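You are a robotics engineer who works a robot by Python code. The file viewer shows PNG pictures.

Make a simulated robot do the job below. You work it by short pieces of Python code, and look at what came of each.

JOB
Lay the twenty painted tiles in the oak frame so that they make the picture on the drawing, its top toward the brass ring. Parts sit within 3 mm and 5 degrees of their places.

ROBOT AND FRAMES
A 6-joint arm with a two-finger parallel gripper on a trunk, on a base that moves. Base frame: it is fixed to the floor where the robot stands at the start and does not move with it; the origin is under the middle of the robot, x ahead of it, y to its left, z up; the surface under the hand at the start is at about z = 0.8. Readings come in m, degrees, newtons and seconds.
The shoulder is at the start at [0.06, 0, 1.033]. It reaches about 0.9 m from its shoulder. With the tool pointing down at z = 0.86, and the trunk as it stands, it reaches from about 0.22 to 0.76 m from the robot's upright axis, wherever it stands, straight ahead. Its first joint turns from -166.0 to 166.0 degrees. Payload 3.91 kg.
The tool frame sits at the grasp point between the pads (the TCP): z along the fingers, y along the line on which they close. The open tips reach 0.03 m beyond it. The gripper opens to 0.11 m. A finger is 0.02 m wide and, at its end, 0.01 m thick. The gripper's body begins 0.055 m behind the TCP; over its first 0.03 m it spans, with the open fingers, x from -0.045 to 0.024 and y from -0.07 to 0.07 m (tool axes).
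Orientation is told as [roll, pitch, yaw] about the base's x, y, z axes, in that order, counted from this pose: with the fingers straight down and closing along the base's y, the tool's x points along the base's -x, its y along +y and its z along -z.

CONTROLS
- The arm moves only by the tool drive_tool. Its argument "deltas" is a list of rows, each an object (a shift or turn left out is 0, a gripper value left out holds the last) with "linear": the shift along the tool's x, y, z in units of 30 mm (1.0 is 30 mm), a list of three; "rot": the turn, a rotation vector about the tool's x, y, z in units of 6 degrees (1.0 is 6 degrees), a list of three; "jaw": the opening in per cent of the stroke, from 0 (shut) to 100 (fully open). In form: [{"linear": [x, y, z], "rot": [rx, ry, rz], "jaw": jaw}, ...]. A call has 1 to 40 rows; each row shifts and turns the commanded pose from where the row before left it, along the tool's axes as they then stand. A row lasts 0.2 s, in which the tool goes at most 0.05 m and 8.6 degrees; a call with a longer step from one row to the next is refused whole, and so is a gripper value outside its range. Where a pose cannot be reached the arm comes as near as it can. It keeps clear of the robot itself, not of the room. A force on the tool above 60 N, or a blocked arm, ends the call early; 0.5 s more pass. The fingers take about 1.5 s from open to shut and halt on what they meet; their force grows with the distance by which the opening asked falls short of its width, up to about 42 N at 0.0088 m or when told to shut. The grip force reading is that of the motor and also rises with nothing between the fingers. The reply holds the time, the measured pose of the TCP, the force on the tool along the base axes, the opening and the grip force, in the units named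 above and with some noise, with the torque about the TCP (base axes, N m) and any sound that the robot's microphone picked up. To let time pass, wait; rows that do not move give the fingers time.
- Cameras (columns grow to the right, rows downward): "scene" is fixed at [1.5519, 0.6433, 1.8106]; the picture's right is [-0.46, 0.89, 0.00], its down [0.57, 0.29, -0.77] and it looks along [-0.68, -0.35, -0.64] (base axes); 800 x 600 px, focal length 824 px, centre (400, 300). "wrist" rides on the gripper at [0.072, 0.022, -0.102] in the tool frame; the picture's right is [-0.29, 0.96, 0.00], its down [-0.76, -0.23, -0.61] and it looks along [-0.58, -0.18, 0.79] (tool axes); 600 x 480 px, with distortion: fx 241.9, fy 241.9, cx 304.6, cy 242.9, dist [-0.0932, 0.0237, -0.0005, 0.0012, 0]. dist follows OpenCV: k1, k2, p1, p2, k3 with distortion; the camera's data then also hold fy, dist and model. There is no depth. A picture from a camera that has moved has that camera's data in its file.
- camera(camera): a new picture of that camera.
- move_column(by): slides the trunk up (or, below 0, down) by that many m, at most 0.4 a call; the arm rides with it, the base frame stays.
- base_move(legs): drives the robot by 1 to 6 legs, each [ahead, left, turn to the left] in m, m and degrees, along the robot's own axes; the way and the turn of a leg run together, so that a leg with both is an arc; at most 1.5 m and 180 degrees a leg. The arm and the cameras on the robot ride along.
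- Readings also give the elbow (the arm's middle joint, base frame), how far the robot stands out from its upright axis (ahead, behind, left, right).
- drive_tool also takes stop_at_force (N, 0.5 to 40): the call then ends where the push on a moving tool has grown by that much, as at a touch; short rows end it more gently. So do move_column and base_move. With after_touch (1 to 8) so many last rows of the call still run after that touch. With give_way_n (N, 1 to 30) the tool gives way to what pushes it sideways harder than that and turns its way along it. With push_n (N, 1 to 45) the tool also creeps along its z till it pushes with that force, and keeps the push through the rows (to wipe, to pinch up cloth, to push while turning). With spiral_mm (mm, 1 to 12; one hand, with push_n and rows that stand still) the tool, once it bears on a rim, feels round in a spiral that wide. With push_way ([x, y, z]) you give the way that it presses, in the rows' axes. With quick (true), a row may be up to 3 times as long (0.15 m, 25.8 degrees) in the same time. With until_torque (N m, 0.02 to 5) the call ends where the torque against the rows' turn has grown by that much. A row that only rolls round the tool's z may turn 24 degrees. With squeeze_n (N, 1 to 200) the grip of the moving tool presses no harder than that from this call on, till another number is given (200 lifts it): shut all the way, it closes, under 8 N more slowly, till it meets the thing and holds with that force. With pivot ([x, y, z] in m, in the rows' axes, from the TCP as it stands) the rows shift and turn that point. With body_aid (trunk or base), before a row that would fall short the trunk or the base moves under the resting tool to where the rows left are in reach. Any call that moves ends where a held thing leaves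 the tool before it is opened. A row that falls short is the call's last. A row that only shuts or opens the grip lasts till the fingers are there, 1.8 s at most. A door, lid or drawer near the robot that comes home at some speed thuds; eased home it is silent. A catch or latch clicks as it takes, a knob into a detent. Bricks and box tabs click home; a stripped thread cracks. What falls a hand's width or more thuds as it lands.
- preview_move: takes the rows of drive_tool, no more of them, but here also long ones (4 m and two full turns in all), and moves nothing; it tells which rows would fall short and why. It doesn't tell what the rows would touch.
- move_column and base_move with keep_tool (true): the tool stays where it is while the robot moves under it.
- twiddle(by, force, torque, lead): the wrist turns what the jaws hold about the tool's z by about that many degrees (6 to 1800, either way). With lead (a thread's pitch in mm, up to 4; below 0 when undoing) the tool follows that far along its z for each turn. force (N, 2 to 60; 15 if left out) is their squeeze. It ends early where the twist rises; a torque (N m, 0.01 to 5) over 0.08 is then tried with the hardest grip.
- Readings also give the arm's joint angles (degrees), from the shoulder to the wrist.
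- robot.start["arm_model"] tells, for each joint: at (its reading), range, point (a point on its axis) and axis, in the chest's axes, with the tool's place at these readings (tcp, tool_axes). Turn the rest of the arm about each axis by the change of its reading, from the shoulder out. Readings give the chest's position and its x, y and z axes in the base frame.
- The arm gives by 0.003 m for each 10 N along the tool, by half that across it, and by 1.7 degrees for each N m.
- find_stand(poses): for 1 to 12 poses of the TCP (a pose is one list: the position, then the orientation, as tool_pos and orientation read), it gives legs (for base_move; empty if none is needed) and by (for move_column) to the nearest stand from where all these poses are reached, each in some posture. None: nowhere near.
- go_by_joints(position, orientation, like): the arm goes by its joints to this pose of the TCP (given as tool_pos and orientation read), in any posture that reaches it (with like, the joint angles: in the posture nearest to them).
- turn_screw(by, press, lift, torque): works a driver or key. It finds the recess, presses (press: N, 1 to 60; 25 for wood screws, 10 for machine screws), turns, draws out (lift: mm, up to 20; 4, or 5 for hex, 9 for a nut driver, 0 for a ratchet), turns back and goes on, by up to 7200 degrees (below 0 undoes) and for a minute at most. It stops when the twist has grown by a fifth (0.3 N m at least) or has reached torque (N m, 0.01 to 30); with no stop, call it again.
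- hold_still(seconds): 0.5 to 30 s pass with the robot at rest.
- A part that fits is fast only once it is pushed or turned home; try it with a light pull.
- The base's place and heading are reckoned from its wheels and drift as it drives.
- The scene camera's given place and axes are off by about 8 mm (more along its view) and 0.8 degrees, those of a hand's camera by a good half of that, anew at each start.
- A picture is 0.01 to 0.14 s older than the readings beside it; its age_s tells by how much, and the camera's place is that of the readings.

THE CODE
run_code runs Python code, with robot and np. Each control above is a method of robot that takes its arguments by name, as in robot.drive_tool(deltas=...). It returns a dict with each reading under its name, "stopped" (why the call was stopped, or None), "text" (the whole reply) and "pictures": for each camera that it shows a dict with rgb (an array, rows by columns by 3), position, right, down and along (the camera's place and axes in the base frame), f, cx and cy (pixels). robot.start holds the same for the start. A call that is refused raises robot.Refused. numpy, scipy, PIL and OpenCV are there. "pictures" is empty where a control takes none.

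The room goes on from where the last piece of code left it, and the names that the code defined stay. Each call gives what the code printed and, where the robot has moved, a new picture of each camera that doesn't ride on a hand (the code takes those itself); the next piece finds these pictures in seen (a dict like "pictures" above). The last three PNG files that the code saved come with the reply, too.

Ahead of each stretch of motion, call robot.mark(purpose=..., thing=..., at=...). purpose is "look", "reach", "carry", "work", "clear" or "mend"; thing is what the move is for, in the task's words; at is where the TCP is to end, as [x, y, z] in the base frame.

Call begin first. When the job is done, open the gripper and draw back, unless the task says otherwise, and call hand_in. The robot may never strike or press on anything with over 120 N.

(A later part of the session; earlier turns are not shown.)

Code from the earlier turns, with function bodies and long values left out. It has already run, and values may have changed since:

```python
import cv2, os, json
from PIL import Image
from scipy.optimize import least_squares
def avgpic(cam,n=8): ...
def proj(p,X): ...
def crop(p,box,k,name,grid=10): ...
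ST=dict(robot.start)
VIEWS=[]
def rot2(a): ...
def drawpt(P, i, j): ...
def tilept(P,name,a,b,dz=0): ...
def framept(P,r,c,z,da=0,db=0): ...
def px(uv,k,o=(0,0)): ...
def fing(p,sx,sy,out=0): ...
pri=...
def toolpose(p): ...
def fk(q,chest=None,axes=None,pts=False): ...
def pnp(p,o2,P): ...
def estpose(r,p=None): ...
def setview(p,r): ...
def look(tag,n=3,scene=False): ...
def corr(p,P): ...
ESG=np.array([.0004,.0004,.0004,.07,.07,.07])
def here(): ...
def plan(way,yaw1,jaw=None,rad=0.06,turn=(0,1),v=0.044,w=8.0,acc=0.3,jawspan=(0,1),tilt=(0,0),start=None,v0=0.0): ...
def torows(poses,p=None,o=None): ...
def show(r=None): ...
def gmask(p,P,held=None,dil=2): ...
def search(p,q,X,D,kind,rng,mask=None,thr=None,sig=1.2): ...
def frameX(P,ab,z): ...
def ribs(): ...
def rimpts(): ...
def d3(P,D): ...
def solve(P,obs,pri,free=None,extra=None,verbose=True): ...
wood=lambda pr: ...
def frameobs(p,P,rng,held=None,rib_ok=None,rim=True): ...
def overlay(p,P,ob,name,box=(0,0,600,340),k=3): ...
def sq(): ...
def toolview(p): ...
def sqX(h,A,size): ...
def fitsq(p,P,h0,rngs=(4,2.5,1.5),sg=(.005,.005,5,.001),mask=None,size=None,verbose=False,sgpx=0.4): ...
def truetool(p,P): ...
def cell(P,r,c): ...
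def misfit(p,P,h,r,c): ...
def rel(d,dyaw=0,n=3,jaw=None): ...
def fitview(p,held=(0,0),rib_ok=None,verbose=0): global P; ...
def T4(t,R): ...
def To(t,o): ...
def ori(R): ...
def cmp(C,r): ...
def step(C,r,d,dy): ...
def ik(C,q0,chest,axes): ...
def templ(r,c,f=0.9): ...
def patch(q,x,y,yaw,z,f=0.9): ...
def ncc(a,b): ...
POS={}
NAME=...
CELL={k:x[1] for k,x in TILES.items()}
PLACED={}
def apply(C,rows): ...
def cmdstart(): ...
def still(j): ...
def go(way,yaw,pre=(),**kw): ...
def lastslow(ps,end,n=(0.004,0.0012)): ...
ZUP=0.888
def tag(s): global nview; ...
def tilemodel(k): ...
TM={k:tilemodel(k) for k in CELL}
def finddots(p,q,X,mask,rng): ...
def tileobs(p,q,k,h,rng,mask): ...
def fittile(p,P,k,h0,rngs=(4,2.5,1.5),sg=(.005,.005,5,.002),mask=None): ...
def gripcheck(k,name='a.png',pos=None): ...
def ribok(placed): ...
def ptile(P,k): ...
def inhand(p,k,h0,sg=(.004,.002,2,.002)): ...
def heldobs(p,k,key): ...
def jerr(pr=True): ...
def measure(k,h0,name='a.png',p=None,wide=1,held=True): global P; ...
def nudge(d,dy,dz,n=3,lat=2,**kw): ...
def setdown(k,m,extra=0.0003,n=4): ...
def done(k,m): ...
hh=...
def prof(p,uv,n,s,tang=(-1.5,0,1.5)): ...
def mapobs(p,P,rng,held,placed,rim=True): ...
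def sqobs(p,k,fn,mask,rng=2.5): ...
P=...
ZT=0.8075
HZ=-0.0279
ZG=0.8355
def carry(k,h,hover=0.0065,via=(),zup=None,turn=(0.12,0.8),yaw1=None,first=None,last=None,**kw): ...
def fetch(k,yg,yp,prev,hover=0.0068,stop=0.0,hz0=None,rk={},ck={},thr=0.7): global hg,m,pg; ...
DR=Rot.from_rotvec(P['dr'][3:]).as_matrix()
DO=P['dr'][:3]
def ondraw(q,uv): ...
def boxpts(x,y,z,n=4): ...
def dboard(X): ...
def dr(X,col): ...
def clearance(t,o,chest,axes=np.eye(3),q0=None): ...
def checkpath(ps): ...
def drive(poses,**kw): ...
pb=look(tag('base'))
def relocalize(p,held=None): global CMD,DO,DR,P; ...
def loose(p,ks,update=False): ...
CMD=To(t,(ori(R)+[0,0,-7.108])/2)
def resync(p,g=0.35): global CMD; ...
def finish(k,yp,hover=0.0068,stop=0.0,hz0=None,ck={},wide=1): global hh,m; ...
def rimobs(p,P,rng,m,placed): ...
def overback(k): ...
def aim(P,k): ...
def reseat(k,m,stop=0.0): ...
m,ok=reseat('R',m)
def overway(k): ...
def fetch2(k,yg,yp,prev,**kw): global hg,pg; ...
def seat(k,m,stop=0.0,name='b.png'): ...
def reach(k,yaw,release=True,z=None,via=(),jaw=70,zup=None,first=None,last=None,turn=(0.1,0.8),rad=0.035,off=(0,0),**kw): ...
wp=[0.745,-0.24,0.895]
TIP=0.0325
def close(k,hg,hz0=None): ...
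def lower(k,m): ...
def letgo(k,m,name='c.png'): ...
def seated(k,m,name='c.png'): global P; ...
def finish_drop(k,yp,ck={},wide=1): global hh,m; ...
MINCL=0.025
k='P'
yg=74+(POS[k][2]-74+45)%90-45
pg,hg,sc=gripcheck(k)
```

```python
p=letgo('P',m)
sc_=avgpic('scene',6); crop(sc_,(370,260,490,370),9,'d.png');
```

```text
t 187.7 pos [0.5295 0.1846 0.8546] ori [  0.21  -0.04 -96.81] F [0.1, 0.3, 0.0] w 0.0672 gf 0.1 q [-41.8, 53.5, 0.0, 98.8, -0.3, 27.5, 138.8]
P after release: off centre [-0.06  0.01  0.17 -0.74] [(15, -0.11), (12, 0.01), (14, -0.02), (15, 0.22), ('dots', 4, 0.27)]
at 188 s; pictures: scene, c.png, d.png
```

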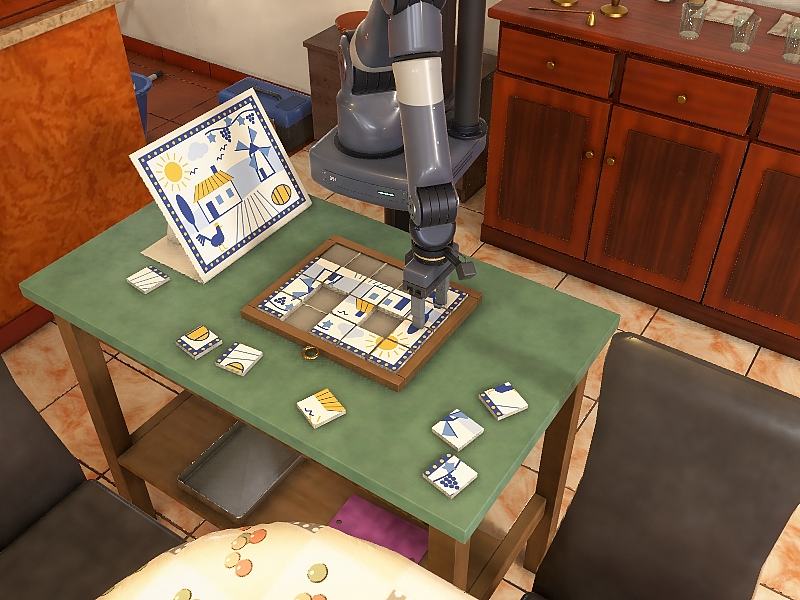

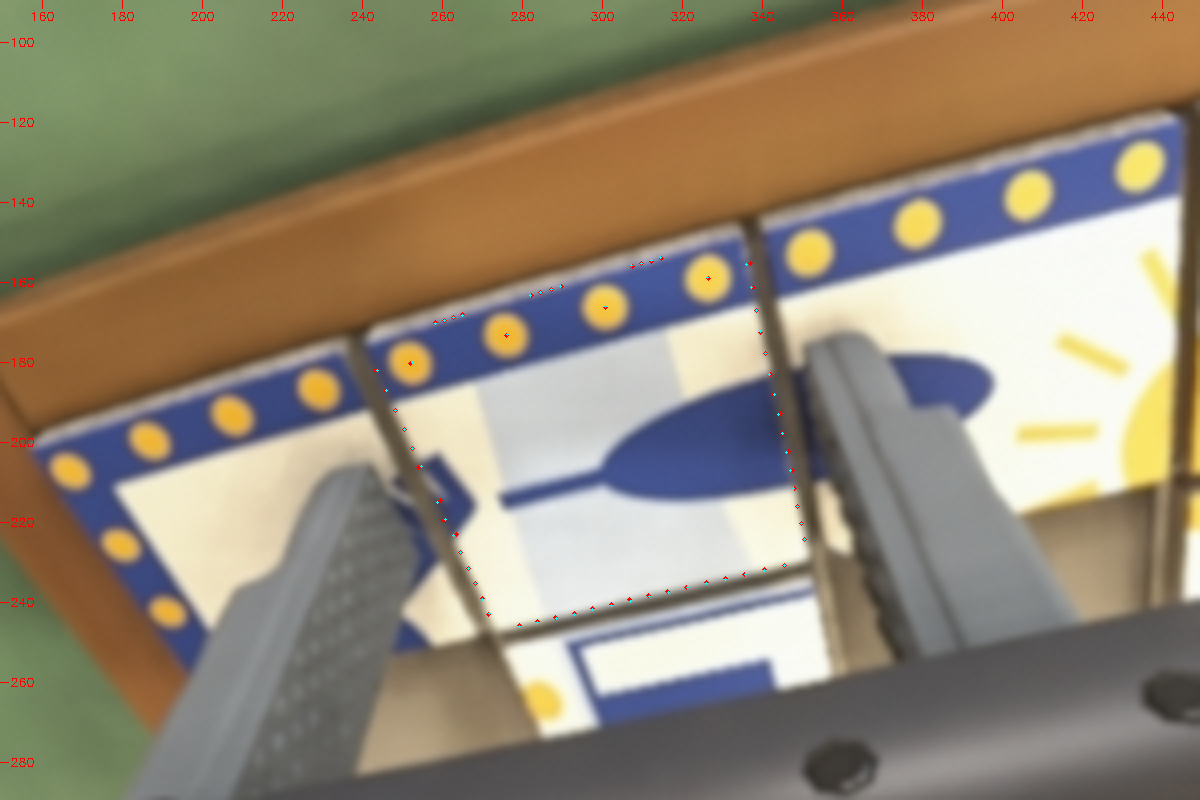

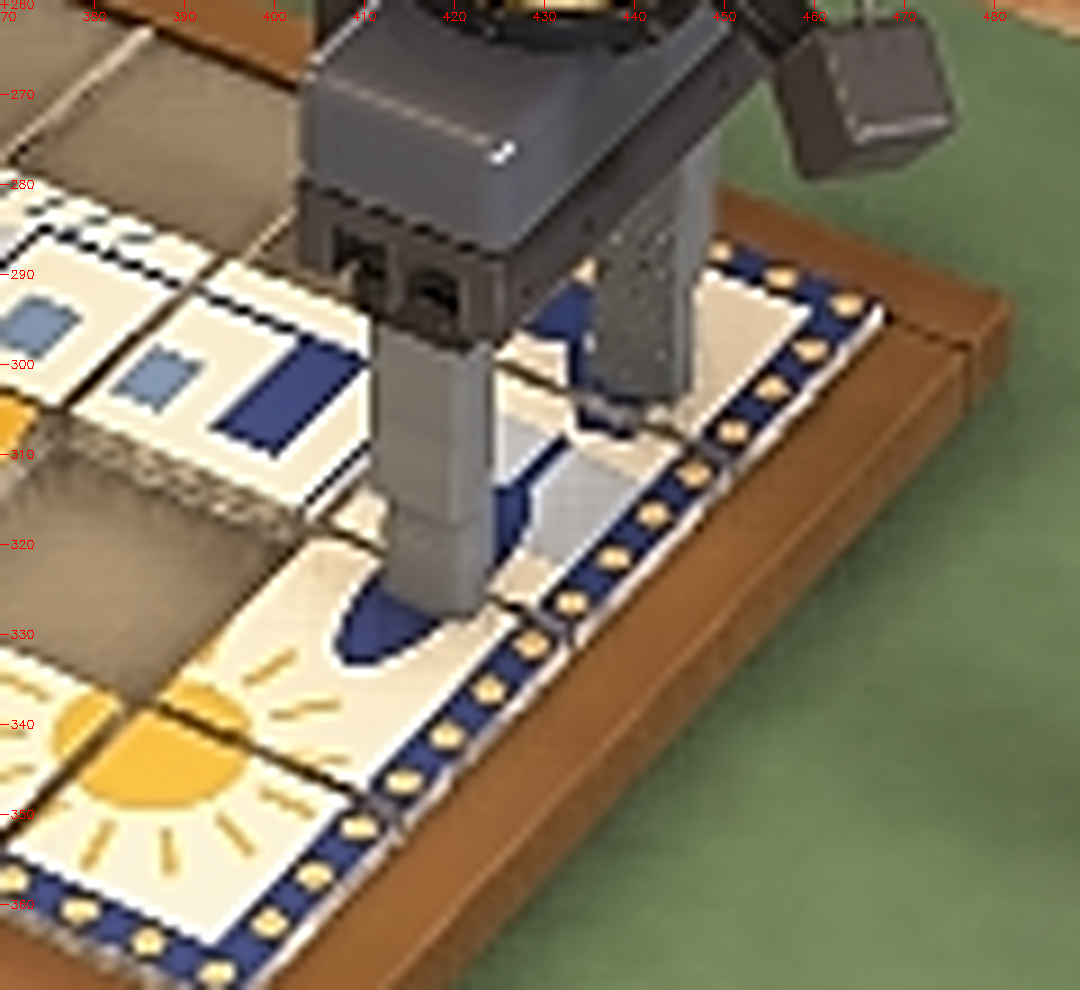

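```python
MINCL=0.018
def fetch_drop(k,yg,yp,prev=None,rk={},ck={},z=0.0013):
    global pg,hg
    yg=yg+(POS[k][2]-yg+45)%90-45
    reach(k,yg,release=prev,z=ZG+z,**rk); pg,hg,sc=gripcheck(k)
    if not(sc[0]>0.65 and np.abs(hg[:2]).max()<0.007 and abs((hg[2]+45)%90-45)<4): print('CHECK'); return False
    if finish_drop(k,yp,ck=ck): letgo(k,m); return True
fetch_drop('C',-119.5,-97)
```

```text
path: clearance 0.217 upper [0.529 0.185 0.864] ik err 0.0 q4 min 51.0 q6 min 29.0 q7 137.0 140.0 rows 14
path: clearance 0.217 upper [0.529 0.185 0.864] ik err 0.0 q4 min 51.0 q6 min 29.0 q7 137.0 140.0 rows 14
t 190.8 pos [0.7939 0.1126 0.836 ] ori [   0.03    0.15 -119.12] F [-0.1, -0.1, 0.0] w 0.0772 gf 0.2 q [-19.2, 74.3, 0.0, 50.6, 0.1, 54.9, 138.2]
C in tool mm [ -2.9  -0.7 -28.8] deg 89.98 [(15, -0.01), (15, 0.01), (15, 0.04), (0, None), ('dots', 0, 0)] match [ 0.75 -0.2  -0.38 -0.  ]
C closed [ -2.53   0.17 -28.86] 90.02 w 0.0572 gf 16.1
path: clearance 0.217 upper [0.582 0.111 0.858] ik err 0.0 q4 min 51.0 q6 min 28.0 q7 124.0 138.0 rows 14
STOPPED stopped in row 8: the held thing left the tool; the commande
t 194.0 pos [0.6483 0.1112 0.8918] ori [   0.19    0.04 -101.03] F [-1.5, 0.7, -0.2] w 0.0541 gf 0.1 q [-25.0, 53.0, 0.0, 87.1, -0.1, 39.6, 126.1]
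C held [ -3.04   0.17 -28.2 ] 89.81 [(0, None), (7, -0.14), (0, None), (3, -0.23), ('dots', 0, 0)]
  to centre mm [-68.06  -0.74] deg 4.16 over seat mm 41.96 e [0.74 0.27 0.79] true-cmd [57.51  0.2   0.24] n 345 ['T', 'G', 'H', 'N', 'S', 'B', 'Q', 'P']
CHECK
at 194 s; pictures: scene, a.png, b.png
```

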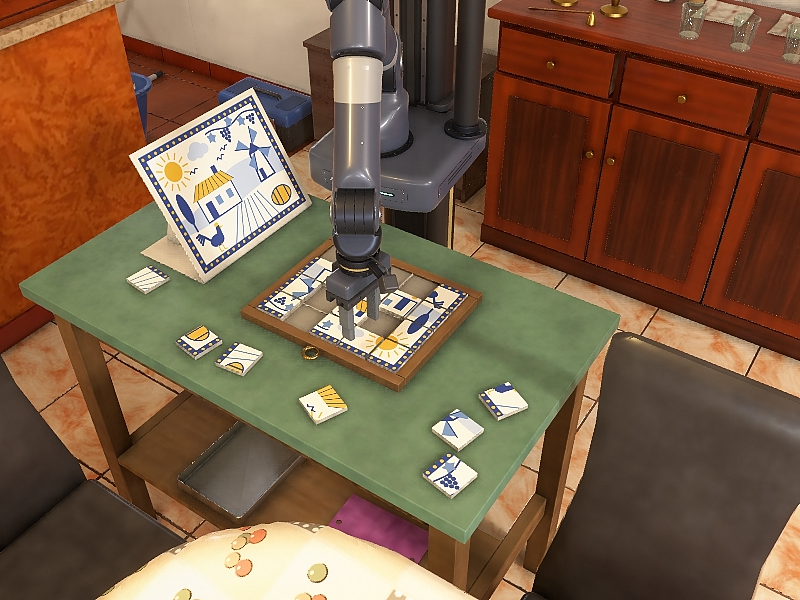

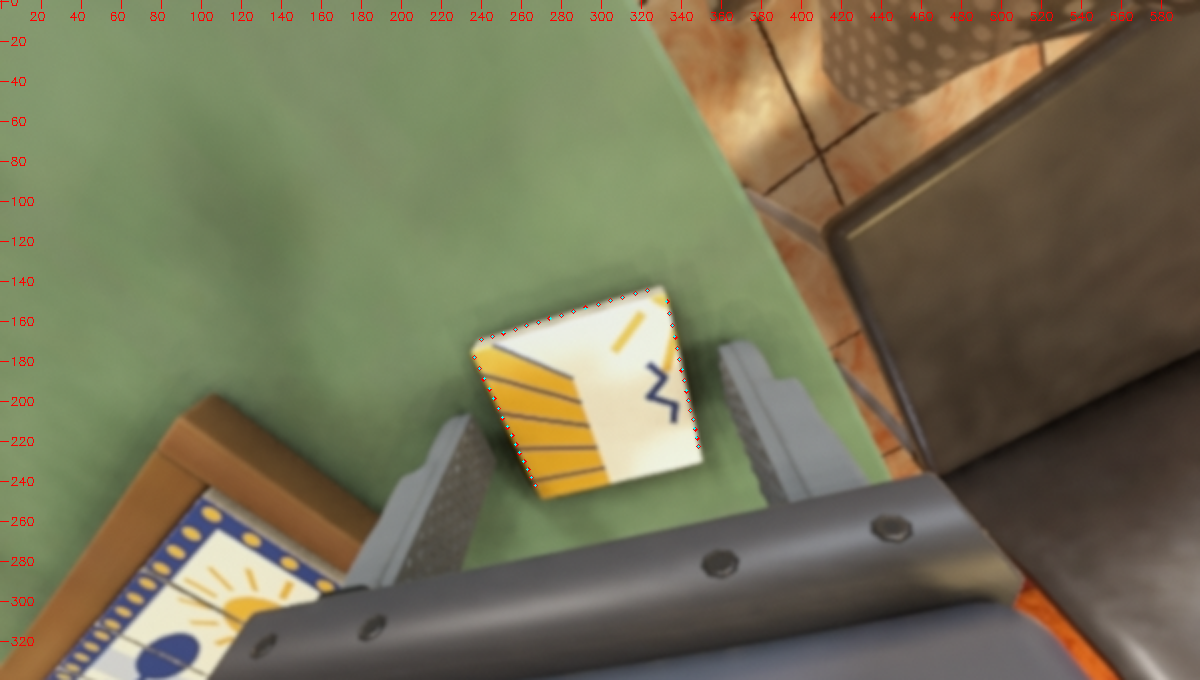

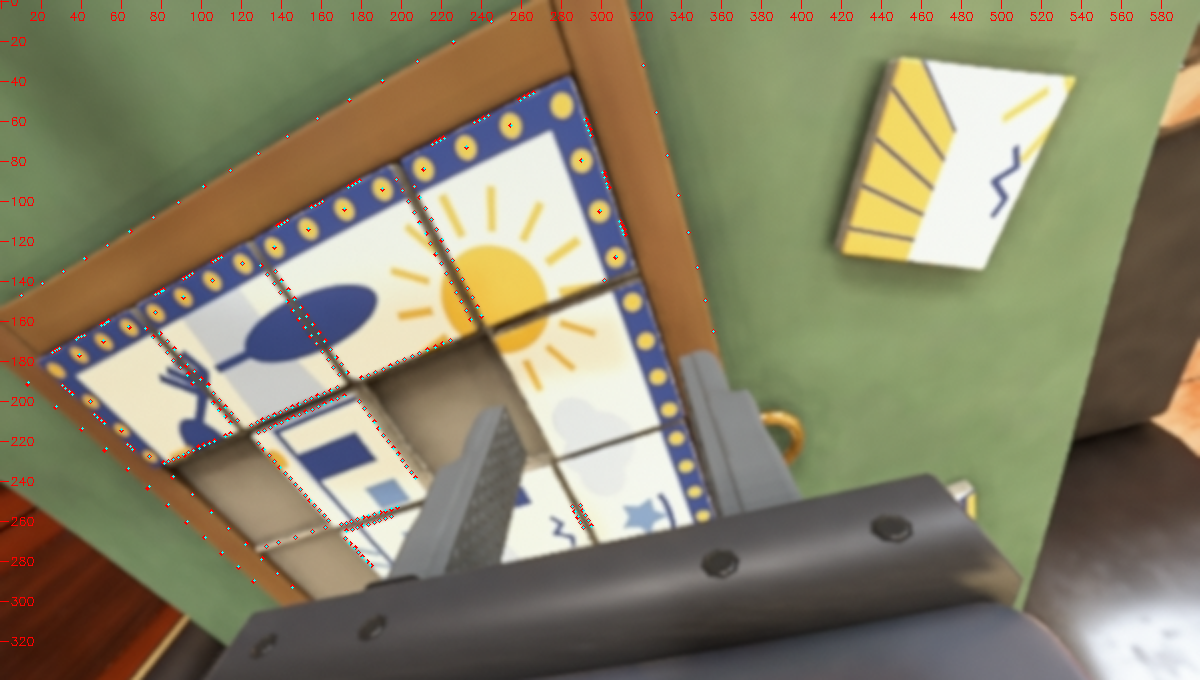

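```python
V={p['tag']:p for p in VIEWS}; tags=[t for t in V if t[1:2]=='c']; print(tags)
for tg in tags:
    p=V[tg]; k=tg[0]; tv=toolview(p); a={'N':0,'S':0,'K':-90,'R':-90,'B':-90,'Q':0,'M':0,'L':-90,'P':90,'C':90}[k]
    mk=gmask(tv,P,dil=0)
    if k=='C':
        mk2=mk.copy(); cv2.fillPoly(mk2,[np.int32([(225,180),(225,160),(345,128),(345,150)])],1); mk=mk2
    h,info,ob=fittile(tv,P,k,[-0.001 if k in 'CSK' else 0.001,0,a,-0.029],rngs=(4,2.5,1.5),sg=(.004,.0003,.3,.003),mask=mk)
    print(tg,(h[[0,1,3]]*1000).round(2),'tcp z',p['t'][2].round(4),'top',round(p['t'][2]+h[3],4),info)
    if k=='C': overlay(tv,P,ob,'a.png',(200,120,400,280),6)
    if k=='P': overlay(tv,P,ob,'b.png',(200,120,400,280),6)
pm=m['p']; print(truetool(pm,P)[0],ori(truetool(pm,P)[1]),CMD[:3,3],ori(CMD[:3,:3]))
best=max((ncc(patch(corr(pm,P),POS['C'][0]+dx,POS['C'][1]+dy,POS['C'][2]+a,ZT),templ(1,1)),dx,dy,a) for a in range(-20,21,2) for dx in np.arange(-.016,.017,.002) for dy in np.arange(-.016,.017,.002)); print(best)
POS['C']=POS['C']+best[1:]; ob=loose(pm,'C',update=True); print(POS['C']); overlay(pm,P,ob,'c.png',(380,0,580,160),5)
```

```text
['Nc15', 'Sc20', 'Kc25', 'Rc30', 'Bc36', 'Qc40', 'Mc45', 'Lc49', 'Pc54', 'Cc60']
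Nc15 [ -0.14   0.22 -27.16] tcp z 0.835 top 0.8078 [(12, 0.01), (4, -0.09), (15, -0.09), (7, 0.21), ('dots', 4, 0.16)]
Sc20 [ -1.58  -0.1  -27.24] tcp z 0.8349 top 0.8077 [(15, 0.1), (4, -0.13), (15, 0.01), (7, -0.2), ('dots', 0, 0)]
Kc25 [ -1.26   0.16 -28.37] tcp z 0.8375 top 0.8091 [(7, 0.1), (15, 0.09), (4, -0.52), (12, -0.1), ('dots', 4, 0.22)]
Rc30 [  2.33   0.05 -27.13] tcp z 0.8349 top 0.8077 [(6, -0.06), (13, 0.1), (3, -0.2), (12, -0.05), ('dots', 4, 0.22)]
Bc36 [  0.82  -0.03 -28.29] tcp z 0.8357 top 0.8074 [(8, 0.0), (15, 0.0), (4, 0.13), (15, -0.02), ('dots', 0, 0)]
Qc40 [  2.06  -0.08 -26.66] tcp z 0.8333 top 0.8067 [(15, -0.06), (2, 0.43), (13, 0.01), (7, 0.0), ('dots', 0, 0)]
Mc45 [ -0.4    0.14 -27.61] tcp z 0.835 top 0.8073 [(14, 0.04), (4, 0.1), (14, -0.17), (8, -0.05), ('dots', 2, 0.3)]
Lc49 [  0.23   0.19 -27.82] tcp z 0.8357 top 0.8078 [(8, 0.04), (14, -0.0), (4, -0.01), (15, -0.01), ('dots', 2, 0.16)]
Pc54 [  1.66   0.03 -29.67] tcp z 0.8351 top 0.8054 [(4, -0.06), (12, -0.06), (8, -0.01), (15, 0.1), ('dots', 4, 0.18)]
Cc60 [ -0.22   0.12 -29.09] tcp z 0.8363 top 0.8072 [(4, -0.09), (0, None), (8, 0.01), (15, 0.0), ('dots', 0, 0)]
[0.64919734 0.11141078 0.89240178] [   0.17214583    0.03996241 -101.0885957 ] [0.61181691 0.11128338 0.8922489 ] [  0.03031898   0.00613072 -97.81295039]
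(np.float32(0.9169536), np.float64(-0.008), np.float64(-0.002), -2)
C [-0.3  1.9 -0.1] [(15, -0.08), (15, 0.01), (15, 0.01), (15, 0.02), ('dots', 0, 0)]
[  0.78515398   0.11308812 -31.14037633]
at 194 s; pictures: b.png, a.png, c.png
```

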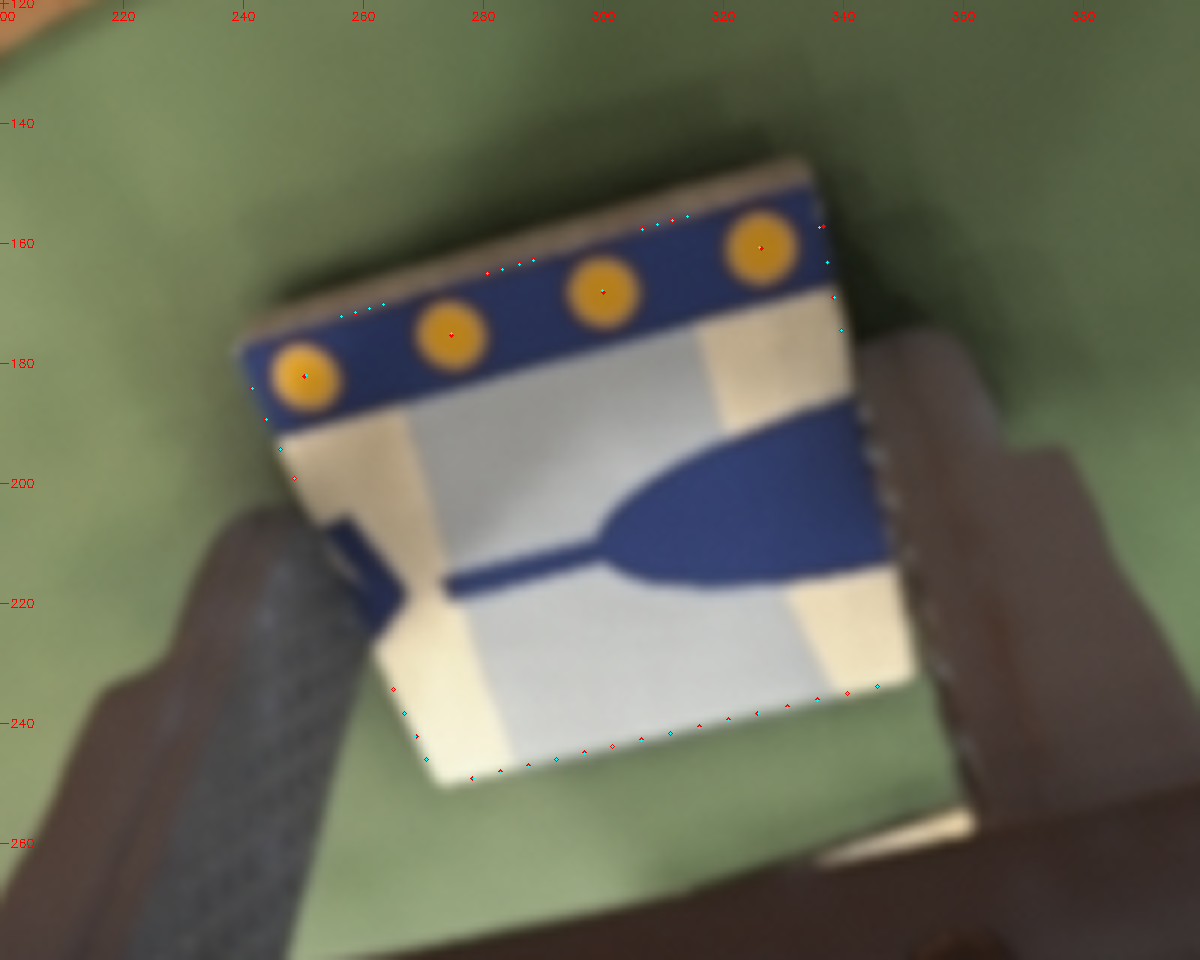

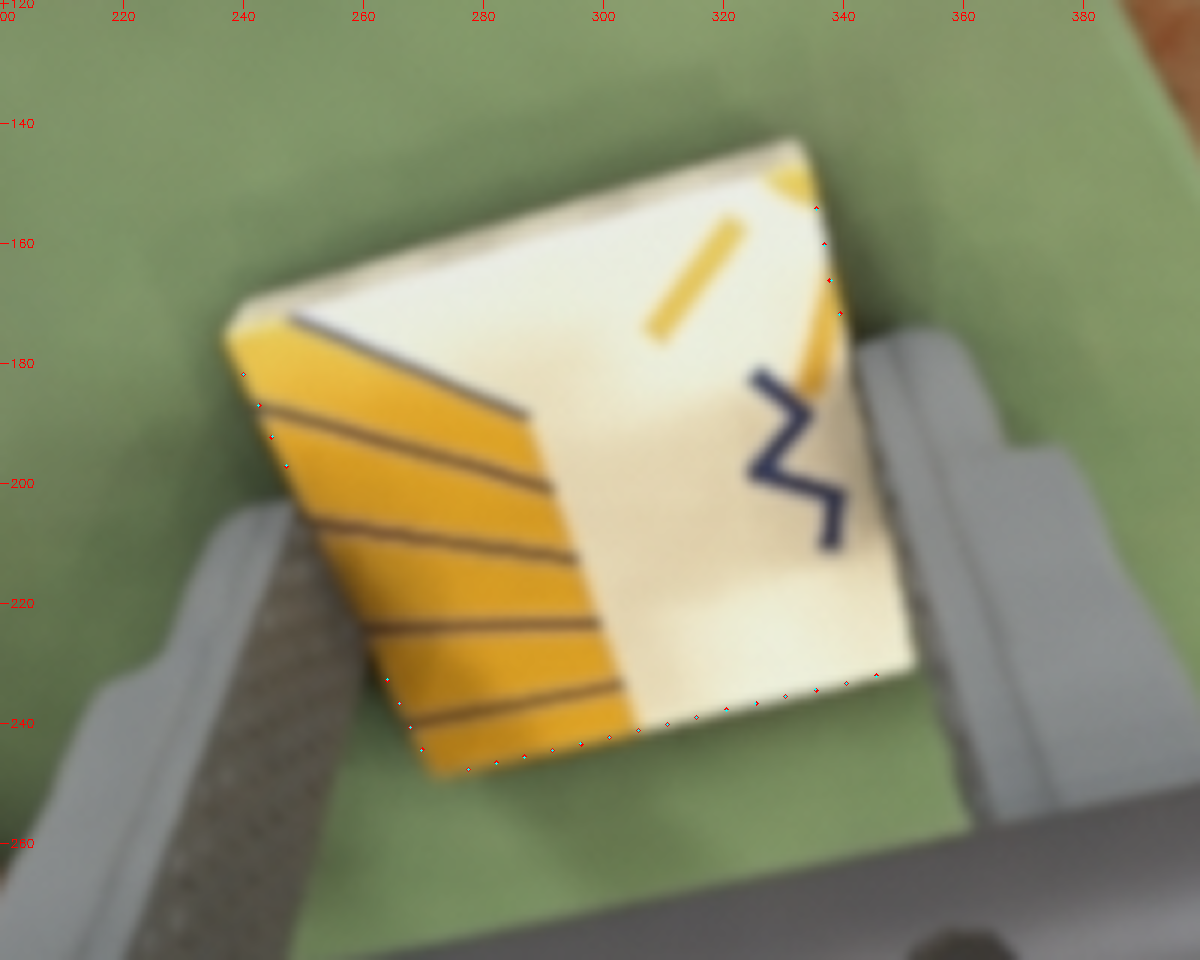

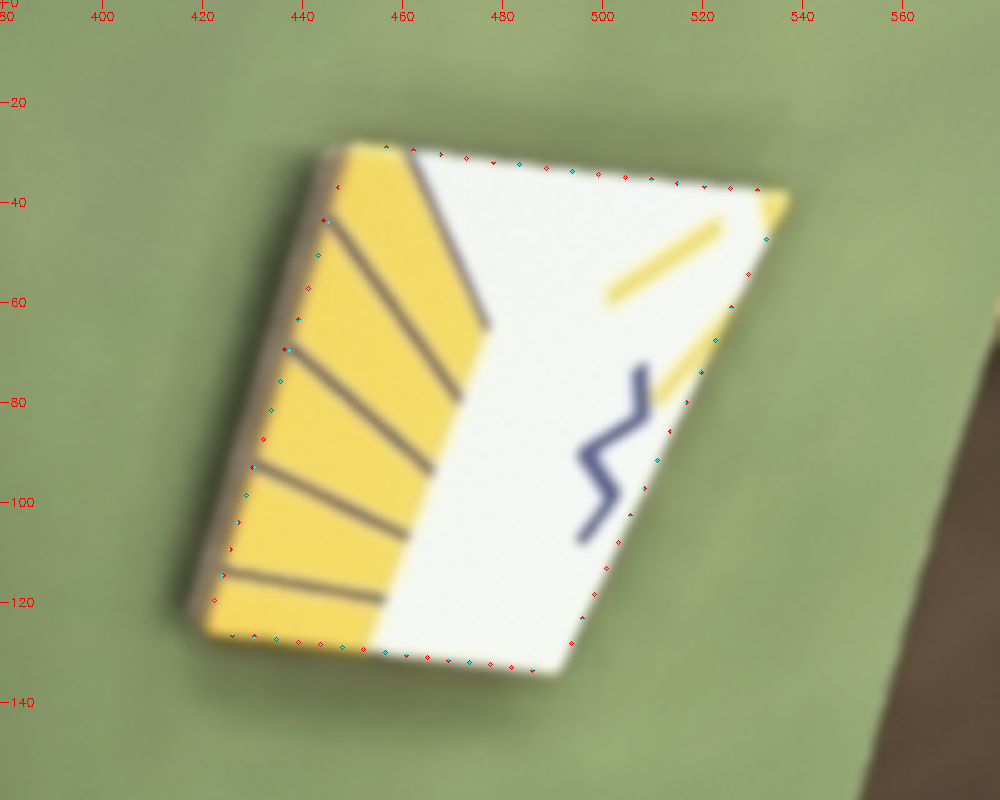

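```python
def fittile(p,P,k,h0,rngs=(4,2.5,1.5),sg=(.005,.005,5,.002),mask=None):
    A,D,S,Dt=TM[k]; h=np.array(h0,float); q=corr(p,P); sg=np.array(sg); rngs=list(rngs)+[1.5]
    for it,rng in enumerate(rngs):
        i,uv,n,j,ud=tileobs(p,q,k,h,rng,mask)
        if it<len(rngs)-1:
            X=sqX(h,A[i],0.058); O=np.c_[-D[i][:,1],D[i][:,0]]@rot2(h[2]).T
            facing=((q['position']-X)[:,:2]*O).sum(1)>0.012
            if (~facing).sum()+2*len(j)>=12: i,uv,n=i[~facing],uv[~facing],n[~facing]
        f=lambda h:np.r_[((proj(q,sqX(h,A[i],0.058))-uv)*n).sum(1)/0.4,(proj(q,sqX(h,Dt[j],0.058))-ud).ravel()/0.25,(h-h0)/sg]
        r=least_squares(f,h,loss='cauchy',f_scale=1.5,x_scale=sg); h=r.x
    e=r.fun[:len(i)]*0.4; side=S[i]
    info=[(int((side==s).sum()),round(float(np.median(e[side==s])),2) if (side==s).any() else None) for s in range(4)]+[('dots',len(j),round(float(np.abs(r.fun[len(i):len(i)+2*len(j)]).mean()*.25),2) if len(j) else 0)]
    return h,info,[(p,lambda P,h=h,i=i:sqX(h,A[i],0.058),uv,0.4,n),(p,lambda P,h=h,j=j:sqX(h,Dt[j],0.058),ud,0.25)]
print(inhand(V['Cc60'],'C',[-0.0029,0,90,-0.028],sg=(.004,.0003,.3,.002))[:2])
def close(k,hg,hz0=None):
    c=CMD[:3,3].copy(); hz0=hz0 or HZ
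    lag=np.clip(estpose(ST)[0][2]-c[2]+0.0004,-.002,.002); dz=float(np.clip(hz0-(hg[3]+0.3*lag),-.004,.004)); pre=[]
    if dz>0.0005 or dz<-0.0013: c[2]-=dz*(0.9 if dz>0 else 0.6); pre=[(c,ori(CMD[:3,:3]),None)]
    robot.mark(purpose=PURP or 'reach',thing=NAME[k],at=c.tolist())
    drive(pre+[(c,ori(CMD[:3,:3]),49)])
    if not 0.055<ST['width']<0.0595: show(); raise RuntimeError('grip')
    p=look(tag(k+'c')); h,info,_=inhand(p,k,[hg[0],0,90*np.round(hg[2]/90),hz0],sg=(.004,.0003,.3,.002))
    print(k,'closed',(h[[0,1,3]]*1000).round(2),h[2].round(2),'w',ST['width'],'gf',ST['gripper_force'],'tcp z',p['t'][2].round(4),info)
    if h[3]<-0.0288: raise RuntimeError('shallow grip')
    return h
def lower(k,m):
    stop=TIP+m['h'][3]
    if np.linalg.norm(m['d'])>0.0006 or abs(m['dy'])>0.6:
        nudge(m['d']*0.7,m['dy'],min(0,stop+0.0012-m['over']),n=2,lat=1); m=measure(k,hh,None)
        if np.linalg.norm(m['d'])>0.0013: print('still off'); return m,False
    stop=TIP+m['h'][3]
    nudge(m['d']*0.6,m['dy'] if abs(m['dy'])>0.35 else 0,min(0,stop-m['over']),n=2,lat=1,stop_at_force=3); show()
    m=measure(k,hh,'b.png'); e=rot2(-P['fr'][2])@m['dc']
    return m,np.abs(e).max()+abs(m['dy'])*0.0005<0.00075 and m['over']<stop+0.001
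def finish_drop(k,yp,ck={},wide=1):
    global m,hh
    hh=close(k,hg,-0.0277); carry(k,hh,hover=0.0085,yaw1=yp,**ck)
    if ST['stopped']: return False
    m=measure(k,hh,'b.png',wide=wide); resync(m['p'])
    if np.linalg.norm(m['d'])>0.004: print('CHECK'); return False
    m,ok=lower(k,m); print('lined up' if ok else 'NOT LINED UP'); return ok
t,R=truetool(pm,P); CMD=To(t,[0.05,0,ori(R)[2]-0.1]); PURP='mend'
k='C'; g=np.r_[POS[k][:2],ZG-0.0002]; yg=POS[k][2]-90
ps=go([[g[0],g[1],0.892],g+[0,0,0.007]],yg,jaw=70,rad=0.04,turn=(0,0.7)); ps+=[(g+[0,0,z_],ps[-1][1],70) for z_ in(0.003,0.001,0)]
robot.mark(purpose='mend',thing=NAME[k],at=g.tolist()); drive(ps); show(); pg,hg,sc=gripcheck(k)
if sc[0]>0.65 and np.abs(hg[:2]).max()<0.007 and finish_drop(k,-97): letgo(k,m)
PURP=None
```

```text
(array([-0.00052895,  0.00021307, 90.03723444, -0.02871568]), [(4, 0.04), (15, -0.03), (8, 0.08), (15, -0.05), ('dots', 0, 0)])
path: clearance 0.217 upper [0.658 0.112 0.892] ik err 0.0 q4 min 53.0 q6 min 41.0 q7 127.0 141.0 rows 10
t 196.3 pos [0.7837 0.1129 0.8336] ori [   0.22    0.25 -120.85] F [-0.2, 0.6, -0.3] w 0.077 gf 0.1 q [-19.6, 73.2, 0.0, 53.7, 0.0, 52.7, 140.4]
C in tool mm [ -0.3   1.4 -26.4] deg 89.77 [(15, 0.15), (15, -0.16), (15, 0.08), (15, -0.15), ('dots', 0, 0)] match [ 0.88 -0.18 -0.39 -0.05]
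C closed [  0.08   0.23 -26.19] 90.15 w 0.0573 gf 14.0 tcp z 0.8339 [(4, 0.08), (15, -0.08), (8, 0.08), (15, -0.05), ('dots', 0, 0)]
path: clearance 0.217 upper [0.582 0.114 0.857] ik err 0.0 q4 min 53.0 q6 min 28.0 q7 125.0 141.0 rows 13
t 199.9 pos [0.581  0.1133 0.8556] ori [  0.17   0.01 -96.85] F [0.0, 0.4, 1.3] w 0.0572 gf 13.7 q [-29.2, 53.5, 0.0, 98.5, -0.1, 27.8, 126.1]
C held [  0.16   0.32 -26.35] 90.18 [(4, 0.15), (15, -0.09), (7, 0.17), (15, -0.05), ('dots', 0, 0)]
  to centre mm [-0.03 -0.12] deg -0.45 over seat mm 8.56 e [0.42 0.55 1.56] true-cmd [-0.41  0.21  0.22] n 332 ['T', 'G', 'H', 'N', 'S', 'L', 'P']
t 200.7 pos [0.5808 0.113  0.8531] ori [  0.06  -0.05 -97.33] F [-0.2, 0.0, 0.2] w 0.0572 gf 13.7 q [-29.2, 53.9, 0.0, 98.4, -0.2, 27.6, 126.7]
C held [  0.12   0.34 -26.31] 90.17 [(4, 0.19), (15, -0.05), (8, 0.14), (15, -0.11), ('dots', 0, 0)]
  to centre mm [ 0.25 -0.12] deg 0.04 over seat mm 5.66 e [0.52 0.88 1.07] true-cmd [-0.49  0.21 -0.39] n 333 ['T', 'G', 'H', 'N', 'S', 'B', 'L', 'P']
lined up
t 201.3 pos [0.5808 0.1138 0.8534] ori [  0.07  -0.08 -97.33] F [-0.7, 0.0, 0.1] w 0.0674 gf 0.0 q [-29.3, 53.9, 0.0, 98.3, -0.2, 27.7, 126.8]
C after release: off centre [-0.59 -0.14  0.11 -0.32] [(15, 0.03), (15, -0.06), (15, 0.08), (15, -0.07), ('dots', 0, 0)]
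at 201 s; pictures: scene, a.png, b.png, c.png
```

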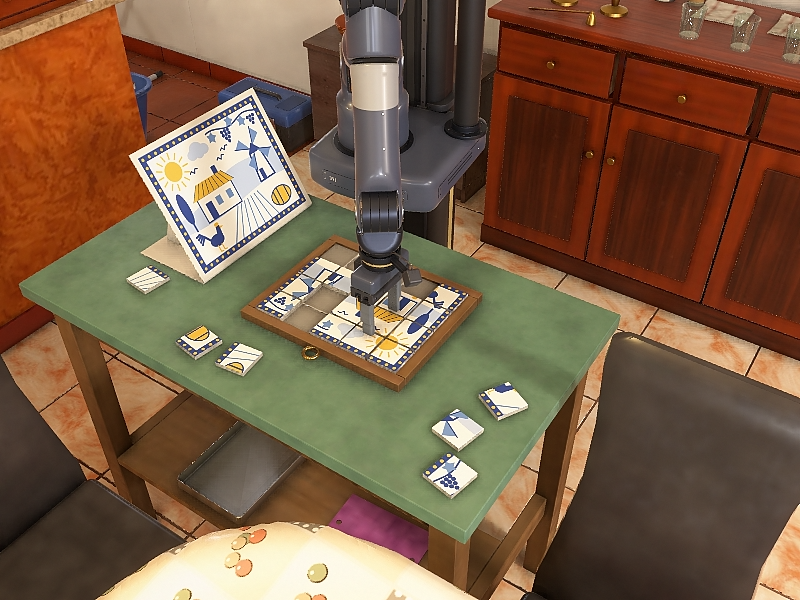

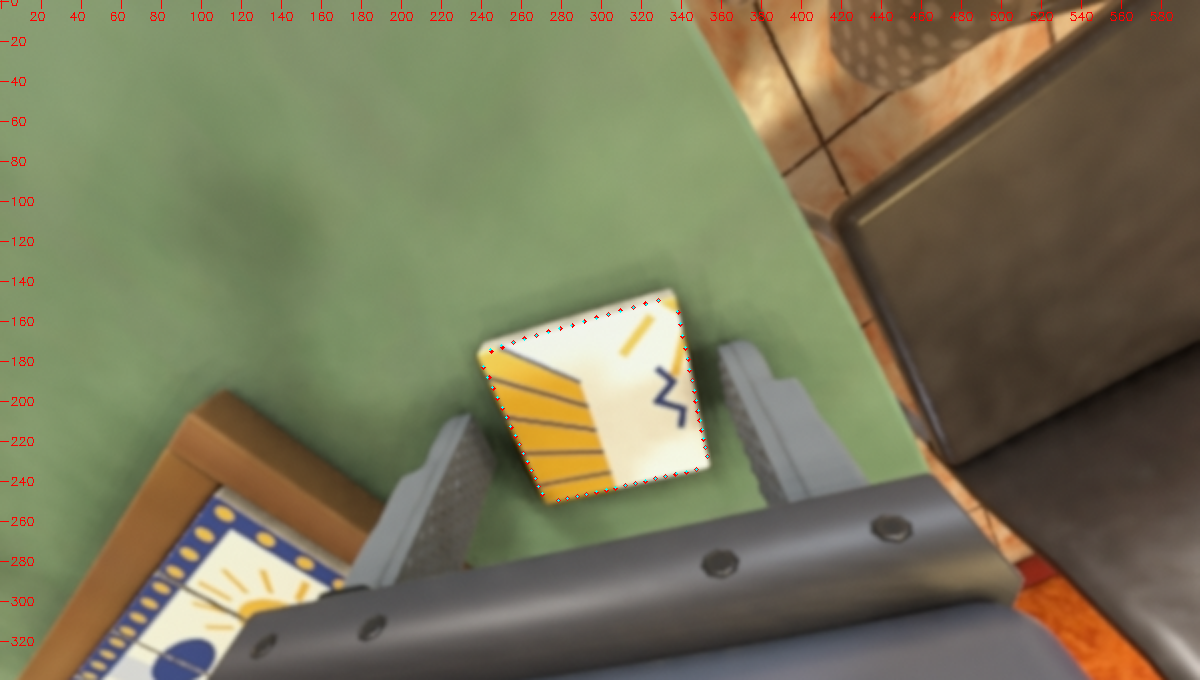

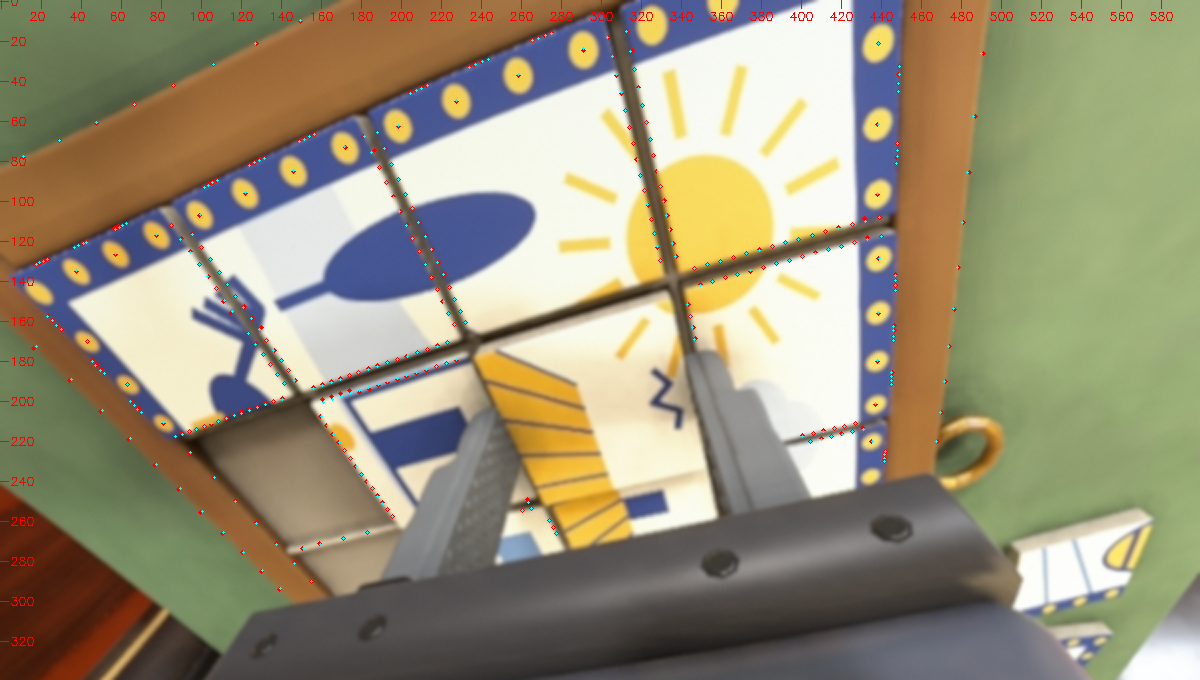

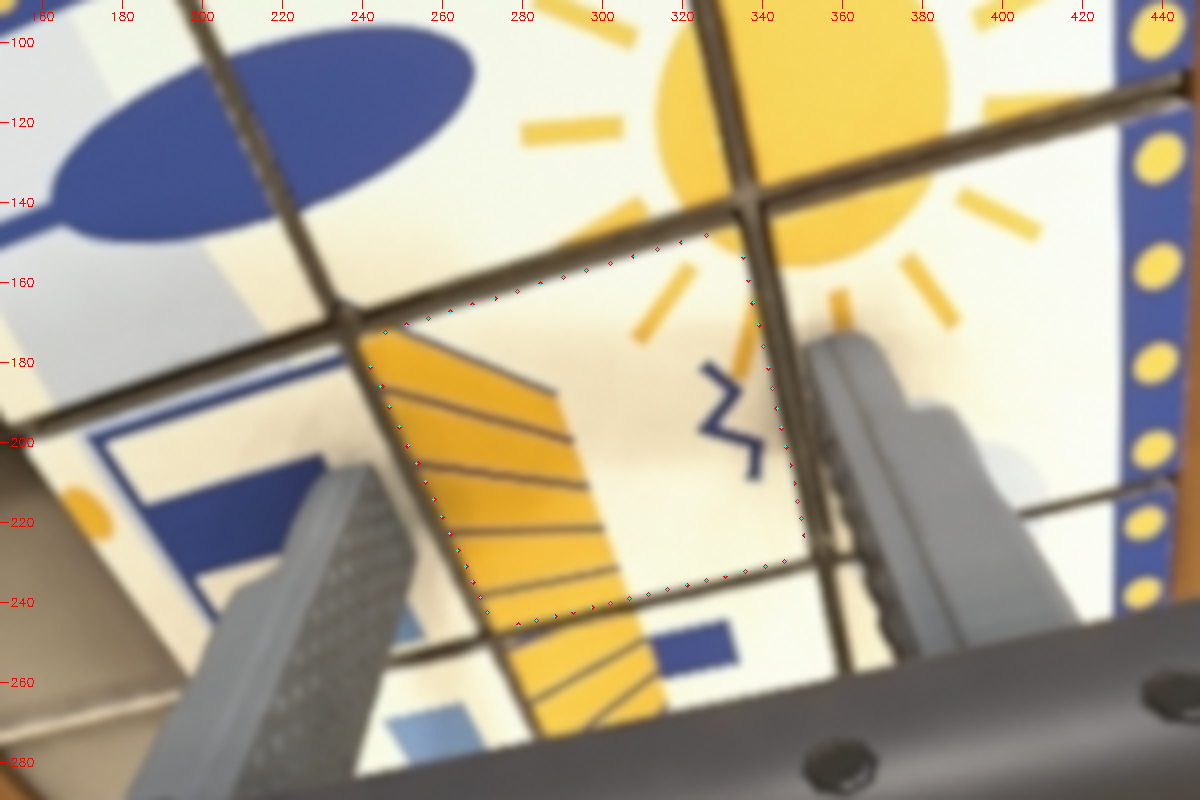

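```python
HZ=-0.0268; ZG=0.8346
def close(k,hg,hz0=None,jaw=48):
    c=CMD[:3,3].copy(); hz0=hz0 or HZ
    lag=np.clip(estpose(ST)[0][2]-c[2]+0.0004,-.002,.002); dz=float(np.clip(hz0-(hg[3]+0.3*lag),-.004,.004)); pre=[]
    if dz>0.0006 or dz<-0.0018: c[2]-=dz*(0.9 if dz>0 else 0.5); pre=[(c,ori(CMD[:3,:3]),None)]
    robot.mark(purpose=PURP or 'reach',thing=NAME[k],at=c.tolist())
    drive(pre+[(c,ori(CMD[:3,:3]),jaw)])
    if not 0.055<ST['width']<0.0595: show(); raise RuntimeError('grip')
    p=look(tag(k+'c')); h,info,_=inhand(p,k,[hg[0],0,90*np.round(hg[2]/90),hz0],sg=(.004,.0003,.3,.002))
    print(k,'closed',(h[[0,1,3]]*1000).round(2),h[2].round(2),'w',ST['width'],'gf',ST['gripper_force'],'tcp z',p['t'][2].round(4),info)
    if h[3]<-0.0283: raise RuntimeError('shallow grip')
    return h
# the drawing's side edge as seen from close by, to check the model
pM=V[[t for t in V if t.startswith('Kg')][0]]; q=corr(pM,P)
edge=np.array([DO+DR@[-0.0125,s,0] for s in np.linspace(0.15,0.258,30)]); pb2=corr(pb,P)
im=crop(pb,(0,100,150,260),6,'a.png')
for X in(edge,np.array([DO+DR@[s,0.2575,0] for s in np.linspace(-0.0125,0.1,30)])):
    cv2.polylines(im,[((proj(pb2,X)-[0,100]+0.5)*6).astype(np.int32)],False,(255,0,0),1)
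Image.fromarray(im).save('a.png')
k='O'; yg=POS[k][2]-180; off=rot2(POS[k][2])@[0.008,0]; g=POS[k][:2]+off; print(POS[k],g)
rk=dict(via=[[0.695,-0.22,0.893]],last=[[g[0]+0.014,g[1]-0.002,0.89]],rad=[0.035,0.1,0.035],turn=(0.08,0.65),off=off,z=ZG)
c=CMD[:3,3]; gg=np.r_[g,ZG]
ps=go([[c[0],c[1],ZUP]]+rk['via']+rk['last']+[gg+[0,0,.007]],yg,rad=rk['rad'],turn=rk['turn'])+[(gg,[0,0,yg],None)]
checkpath(ps)
for dx in(0,0.008,0.012): print(dx,clearance(np.r_[POS[k][:2]+rot2(POS[k][2])@[dx,0],ZG],[0,0,yg],ST['chest position'],ST['chest axes'])[:3])
```

```text
[  0.65159184  -0.35656025 -14.15096278] [ 0.65934908 -0.35851607]
path: clearance 0.013 box [ 0.659 -0.359  0.842] ik err 0.0 q4 min 74.0 q6 min 29.0 q7 125.0 179.0 rows 22
0 (np.float64(0.004964613740589333), 'box', array([ 32.5302545 ,  64.00964438,   0.        ,  76.37223472,   0.10394922,  39.61203537, 161.51448717]))
0.008 (np.float64(0.012942848691951704), 'box', array([ 32.24798951,  64.6962086 ,   0.        ,  74.56814455,   0.10156419,  40.7292392 , 161.79979676]))
0.012 (np.float64(0.016935075256368646), 'box', array([ 32.10997226,  65.04784181,   0.        ,  73.65288091,   0.10041545,  41.29271219, 161.93929694]))
at 201 s; pictures: a.png
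```

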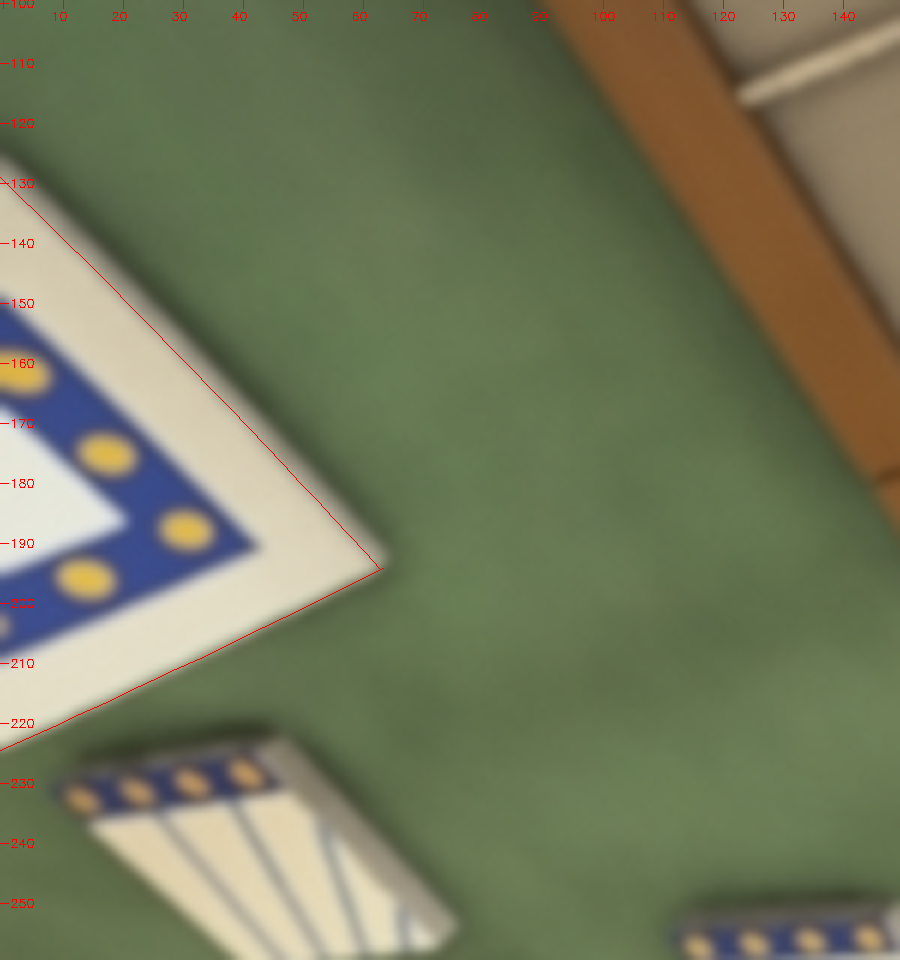

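```python
off=rot2(POS[k][2])@[0.009,0]; g=POS[k][:2]+off; gg=np.r_[g,ZG]; c=CMD[:3,3].copy()
for te in(0.75,0.8,0.85):
    ps=go([[c[0],c[1],ZUP],[0.705,-0.24,0.893],[g[0]+0.022,g[1]-0.004,0.888],gg+[0.006,-0.001,.018]],yg,rad=[0.035,0.1,0.03],turn=(0.08,te),jaw=70,jawspan=(0.15,1))
    r_=checkpath(ps)
    if r_[2]<167.5 and r_[0]>0.016: break
MINCL=0.016
robot.mark(purpose='reach',thing=NAME[k],at=gg.tolist()); drive(ps); show()
o=ps[-1][1]; drive([(gg+[0.003,-0.0005,0.012],o,None),(gg+[0.0005,0,0.007],o,None),(gg+[0,0,0.003],o,None),(gg+[0,0,0.001],o,None),(gg,o,None)],stop_at_force=2.5); show()
pg,hg,sc=gripcheck(k)
sc_=avgpic('scene',6); crop(sc_,(60,110,260,310),5,'d.png');
```

```text
path: clearance 0.019 box [ 0.666 -0.36   0.853] ik err 0.0 q4 min 72.0 q6 min 29.0 q7 125.0 173.0 rows 20
path: clearance 0.019 box [ 0.666 -0.36   0.853] ik err 0.0 q4 min 72.0 q6 min 29.0 q7 125.0 171.0 rows 19
path: clearance 0.019 box [ 0.666 -0.36   0.853] ik err 0.0 q4 min 72.0 q6 min 29.0 q7 125.0 167.0 rows 18
path: clearance 0.019 box [ 0.666 -0.36   0.853] ik err 0.0 q4 min 72.0 q6 min 29.0 q7 125.0 167.0 rows 18
t 205.9 pos [ 0.6684 -0.3599  0.8521] ori [ -0.11   0.05 166.22] F [0.1, -0.2, 0.4] w 0.0772 gf 0.1 q [31.8, 63.1, 0.0, 73.7, 0.2, 43.1, 161.8]
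t 207.3 pos [ 0.6635 -0.3597  0.8339] ori [ -0.12  -0.01 166.22] F [0.5, -0.3, 0.3] w 0.0772 gf 0.0 q [32.1, 65.0, 0.0, 74.0, 0.2, 41.0, 161.5]
O in tool mm [ 10.9  -1.1 -26.2] deg 179.6 [(15, -0.1), (15, 0.19), (12, -0.1), (15, 0.14), ('dots', 4, 0.13)] match [ 0.81 -0.06 -0.06 -0.08]
at 207 s; pictures: scene, a.png, d.png
```

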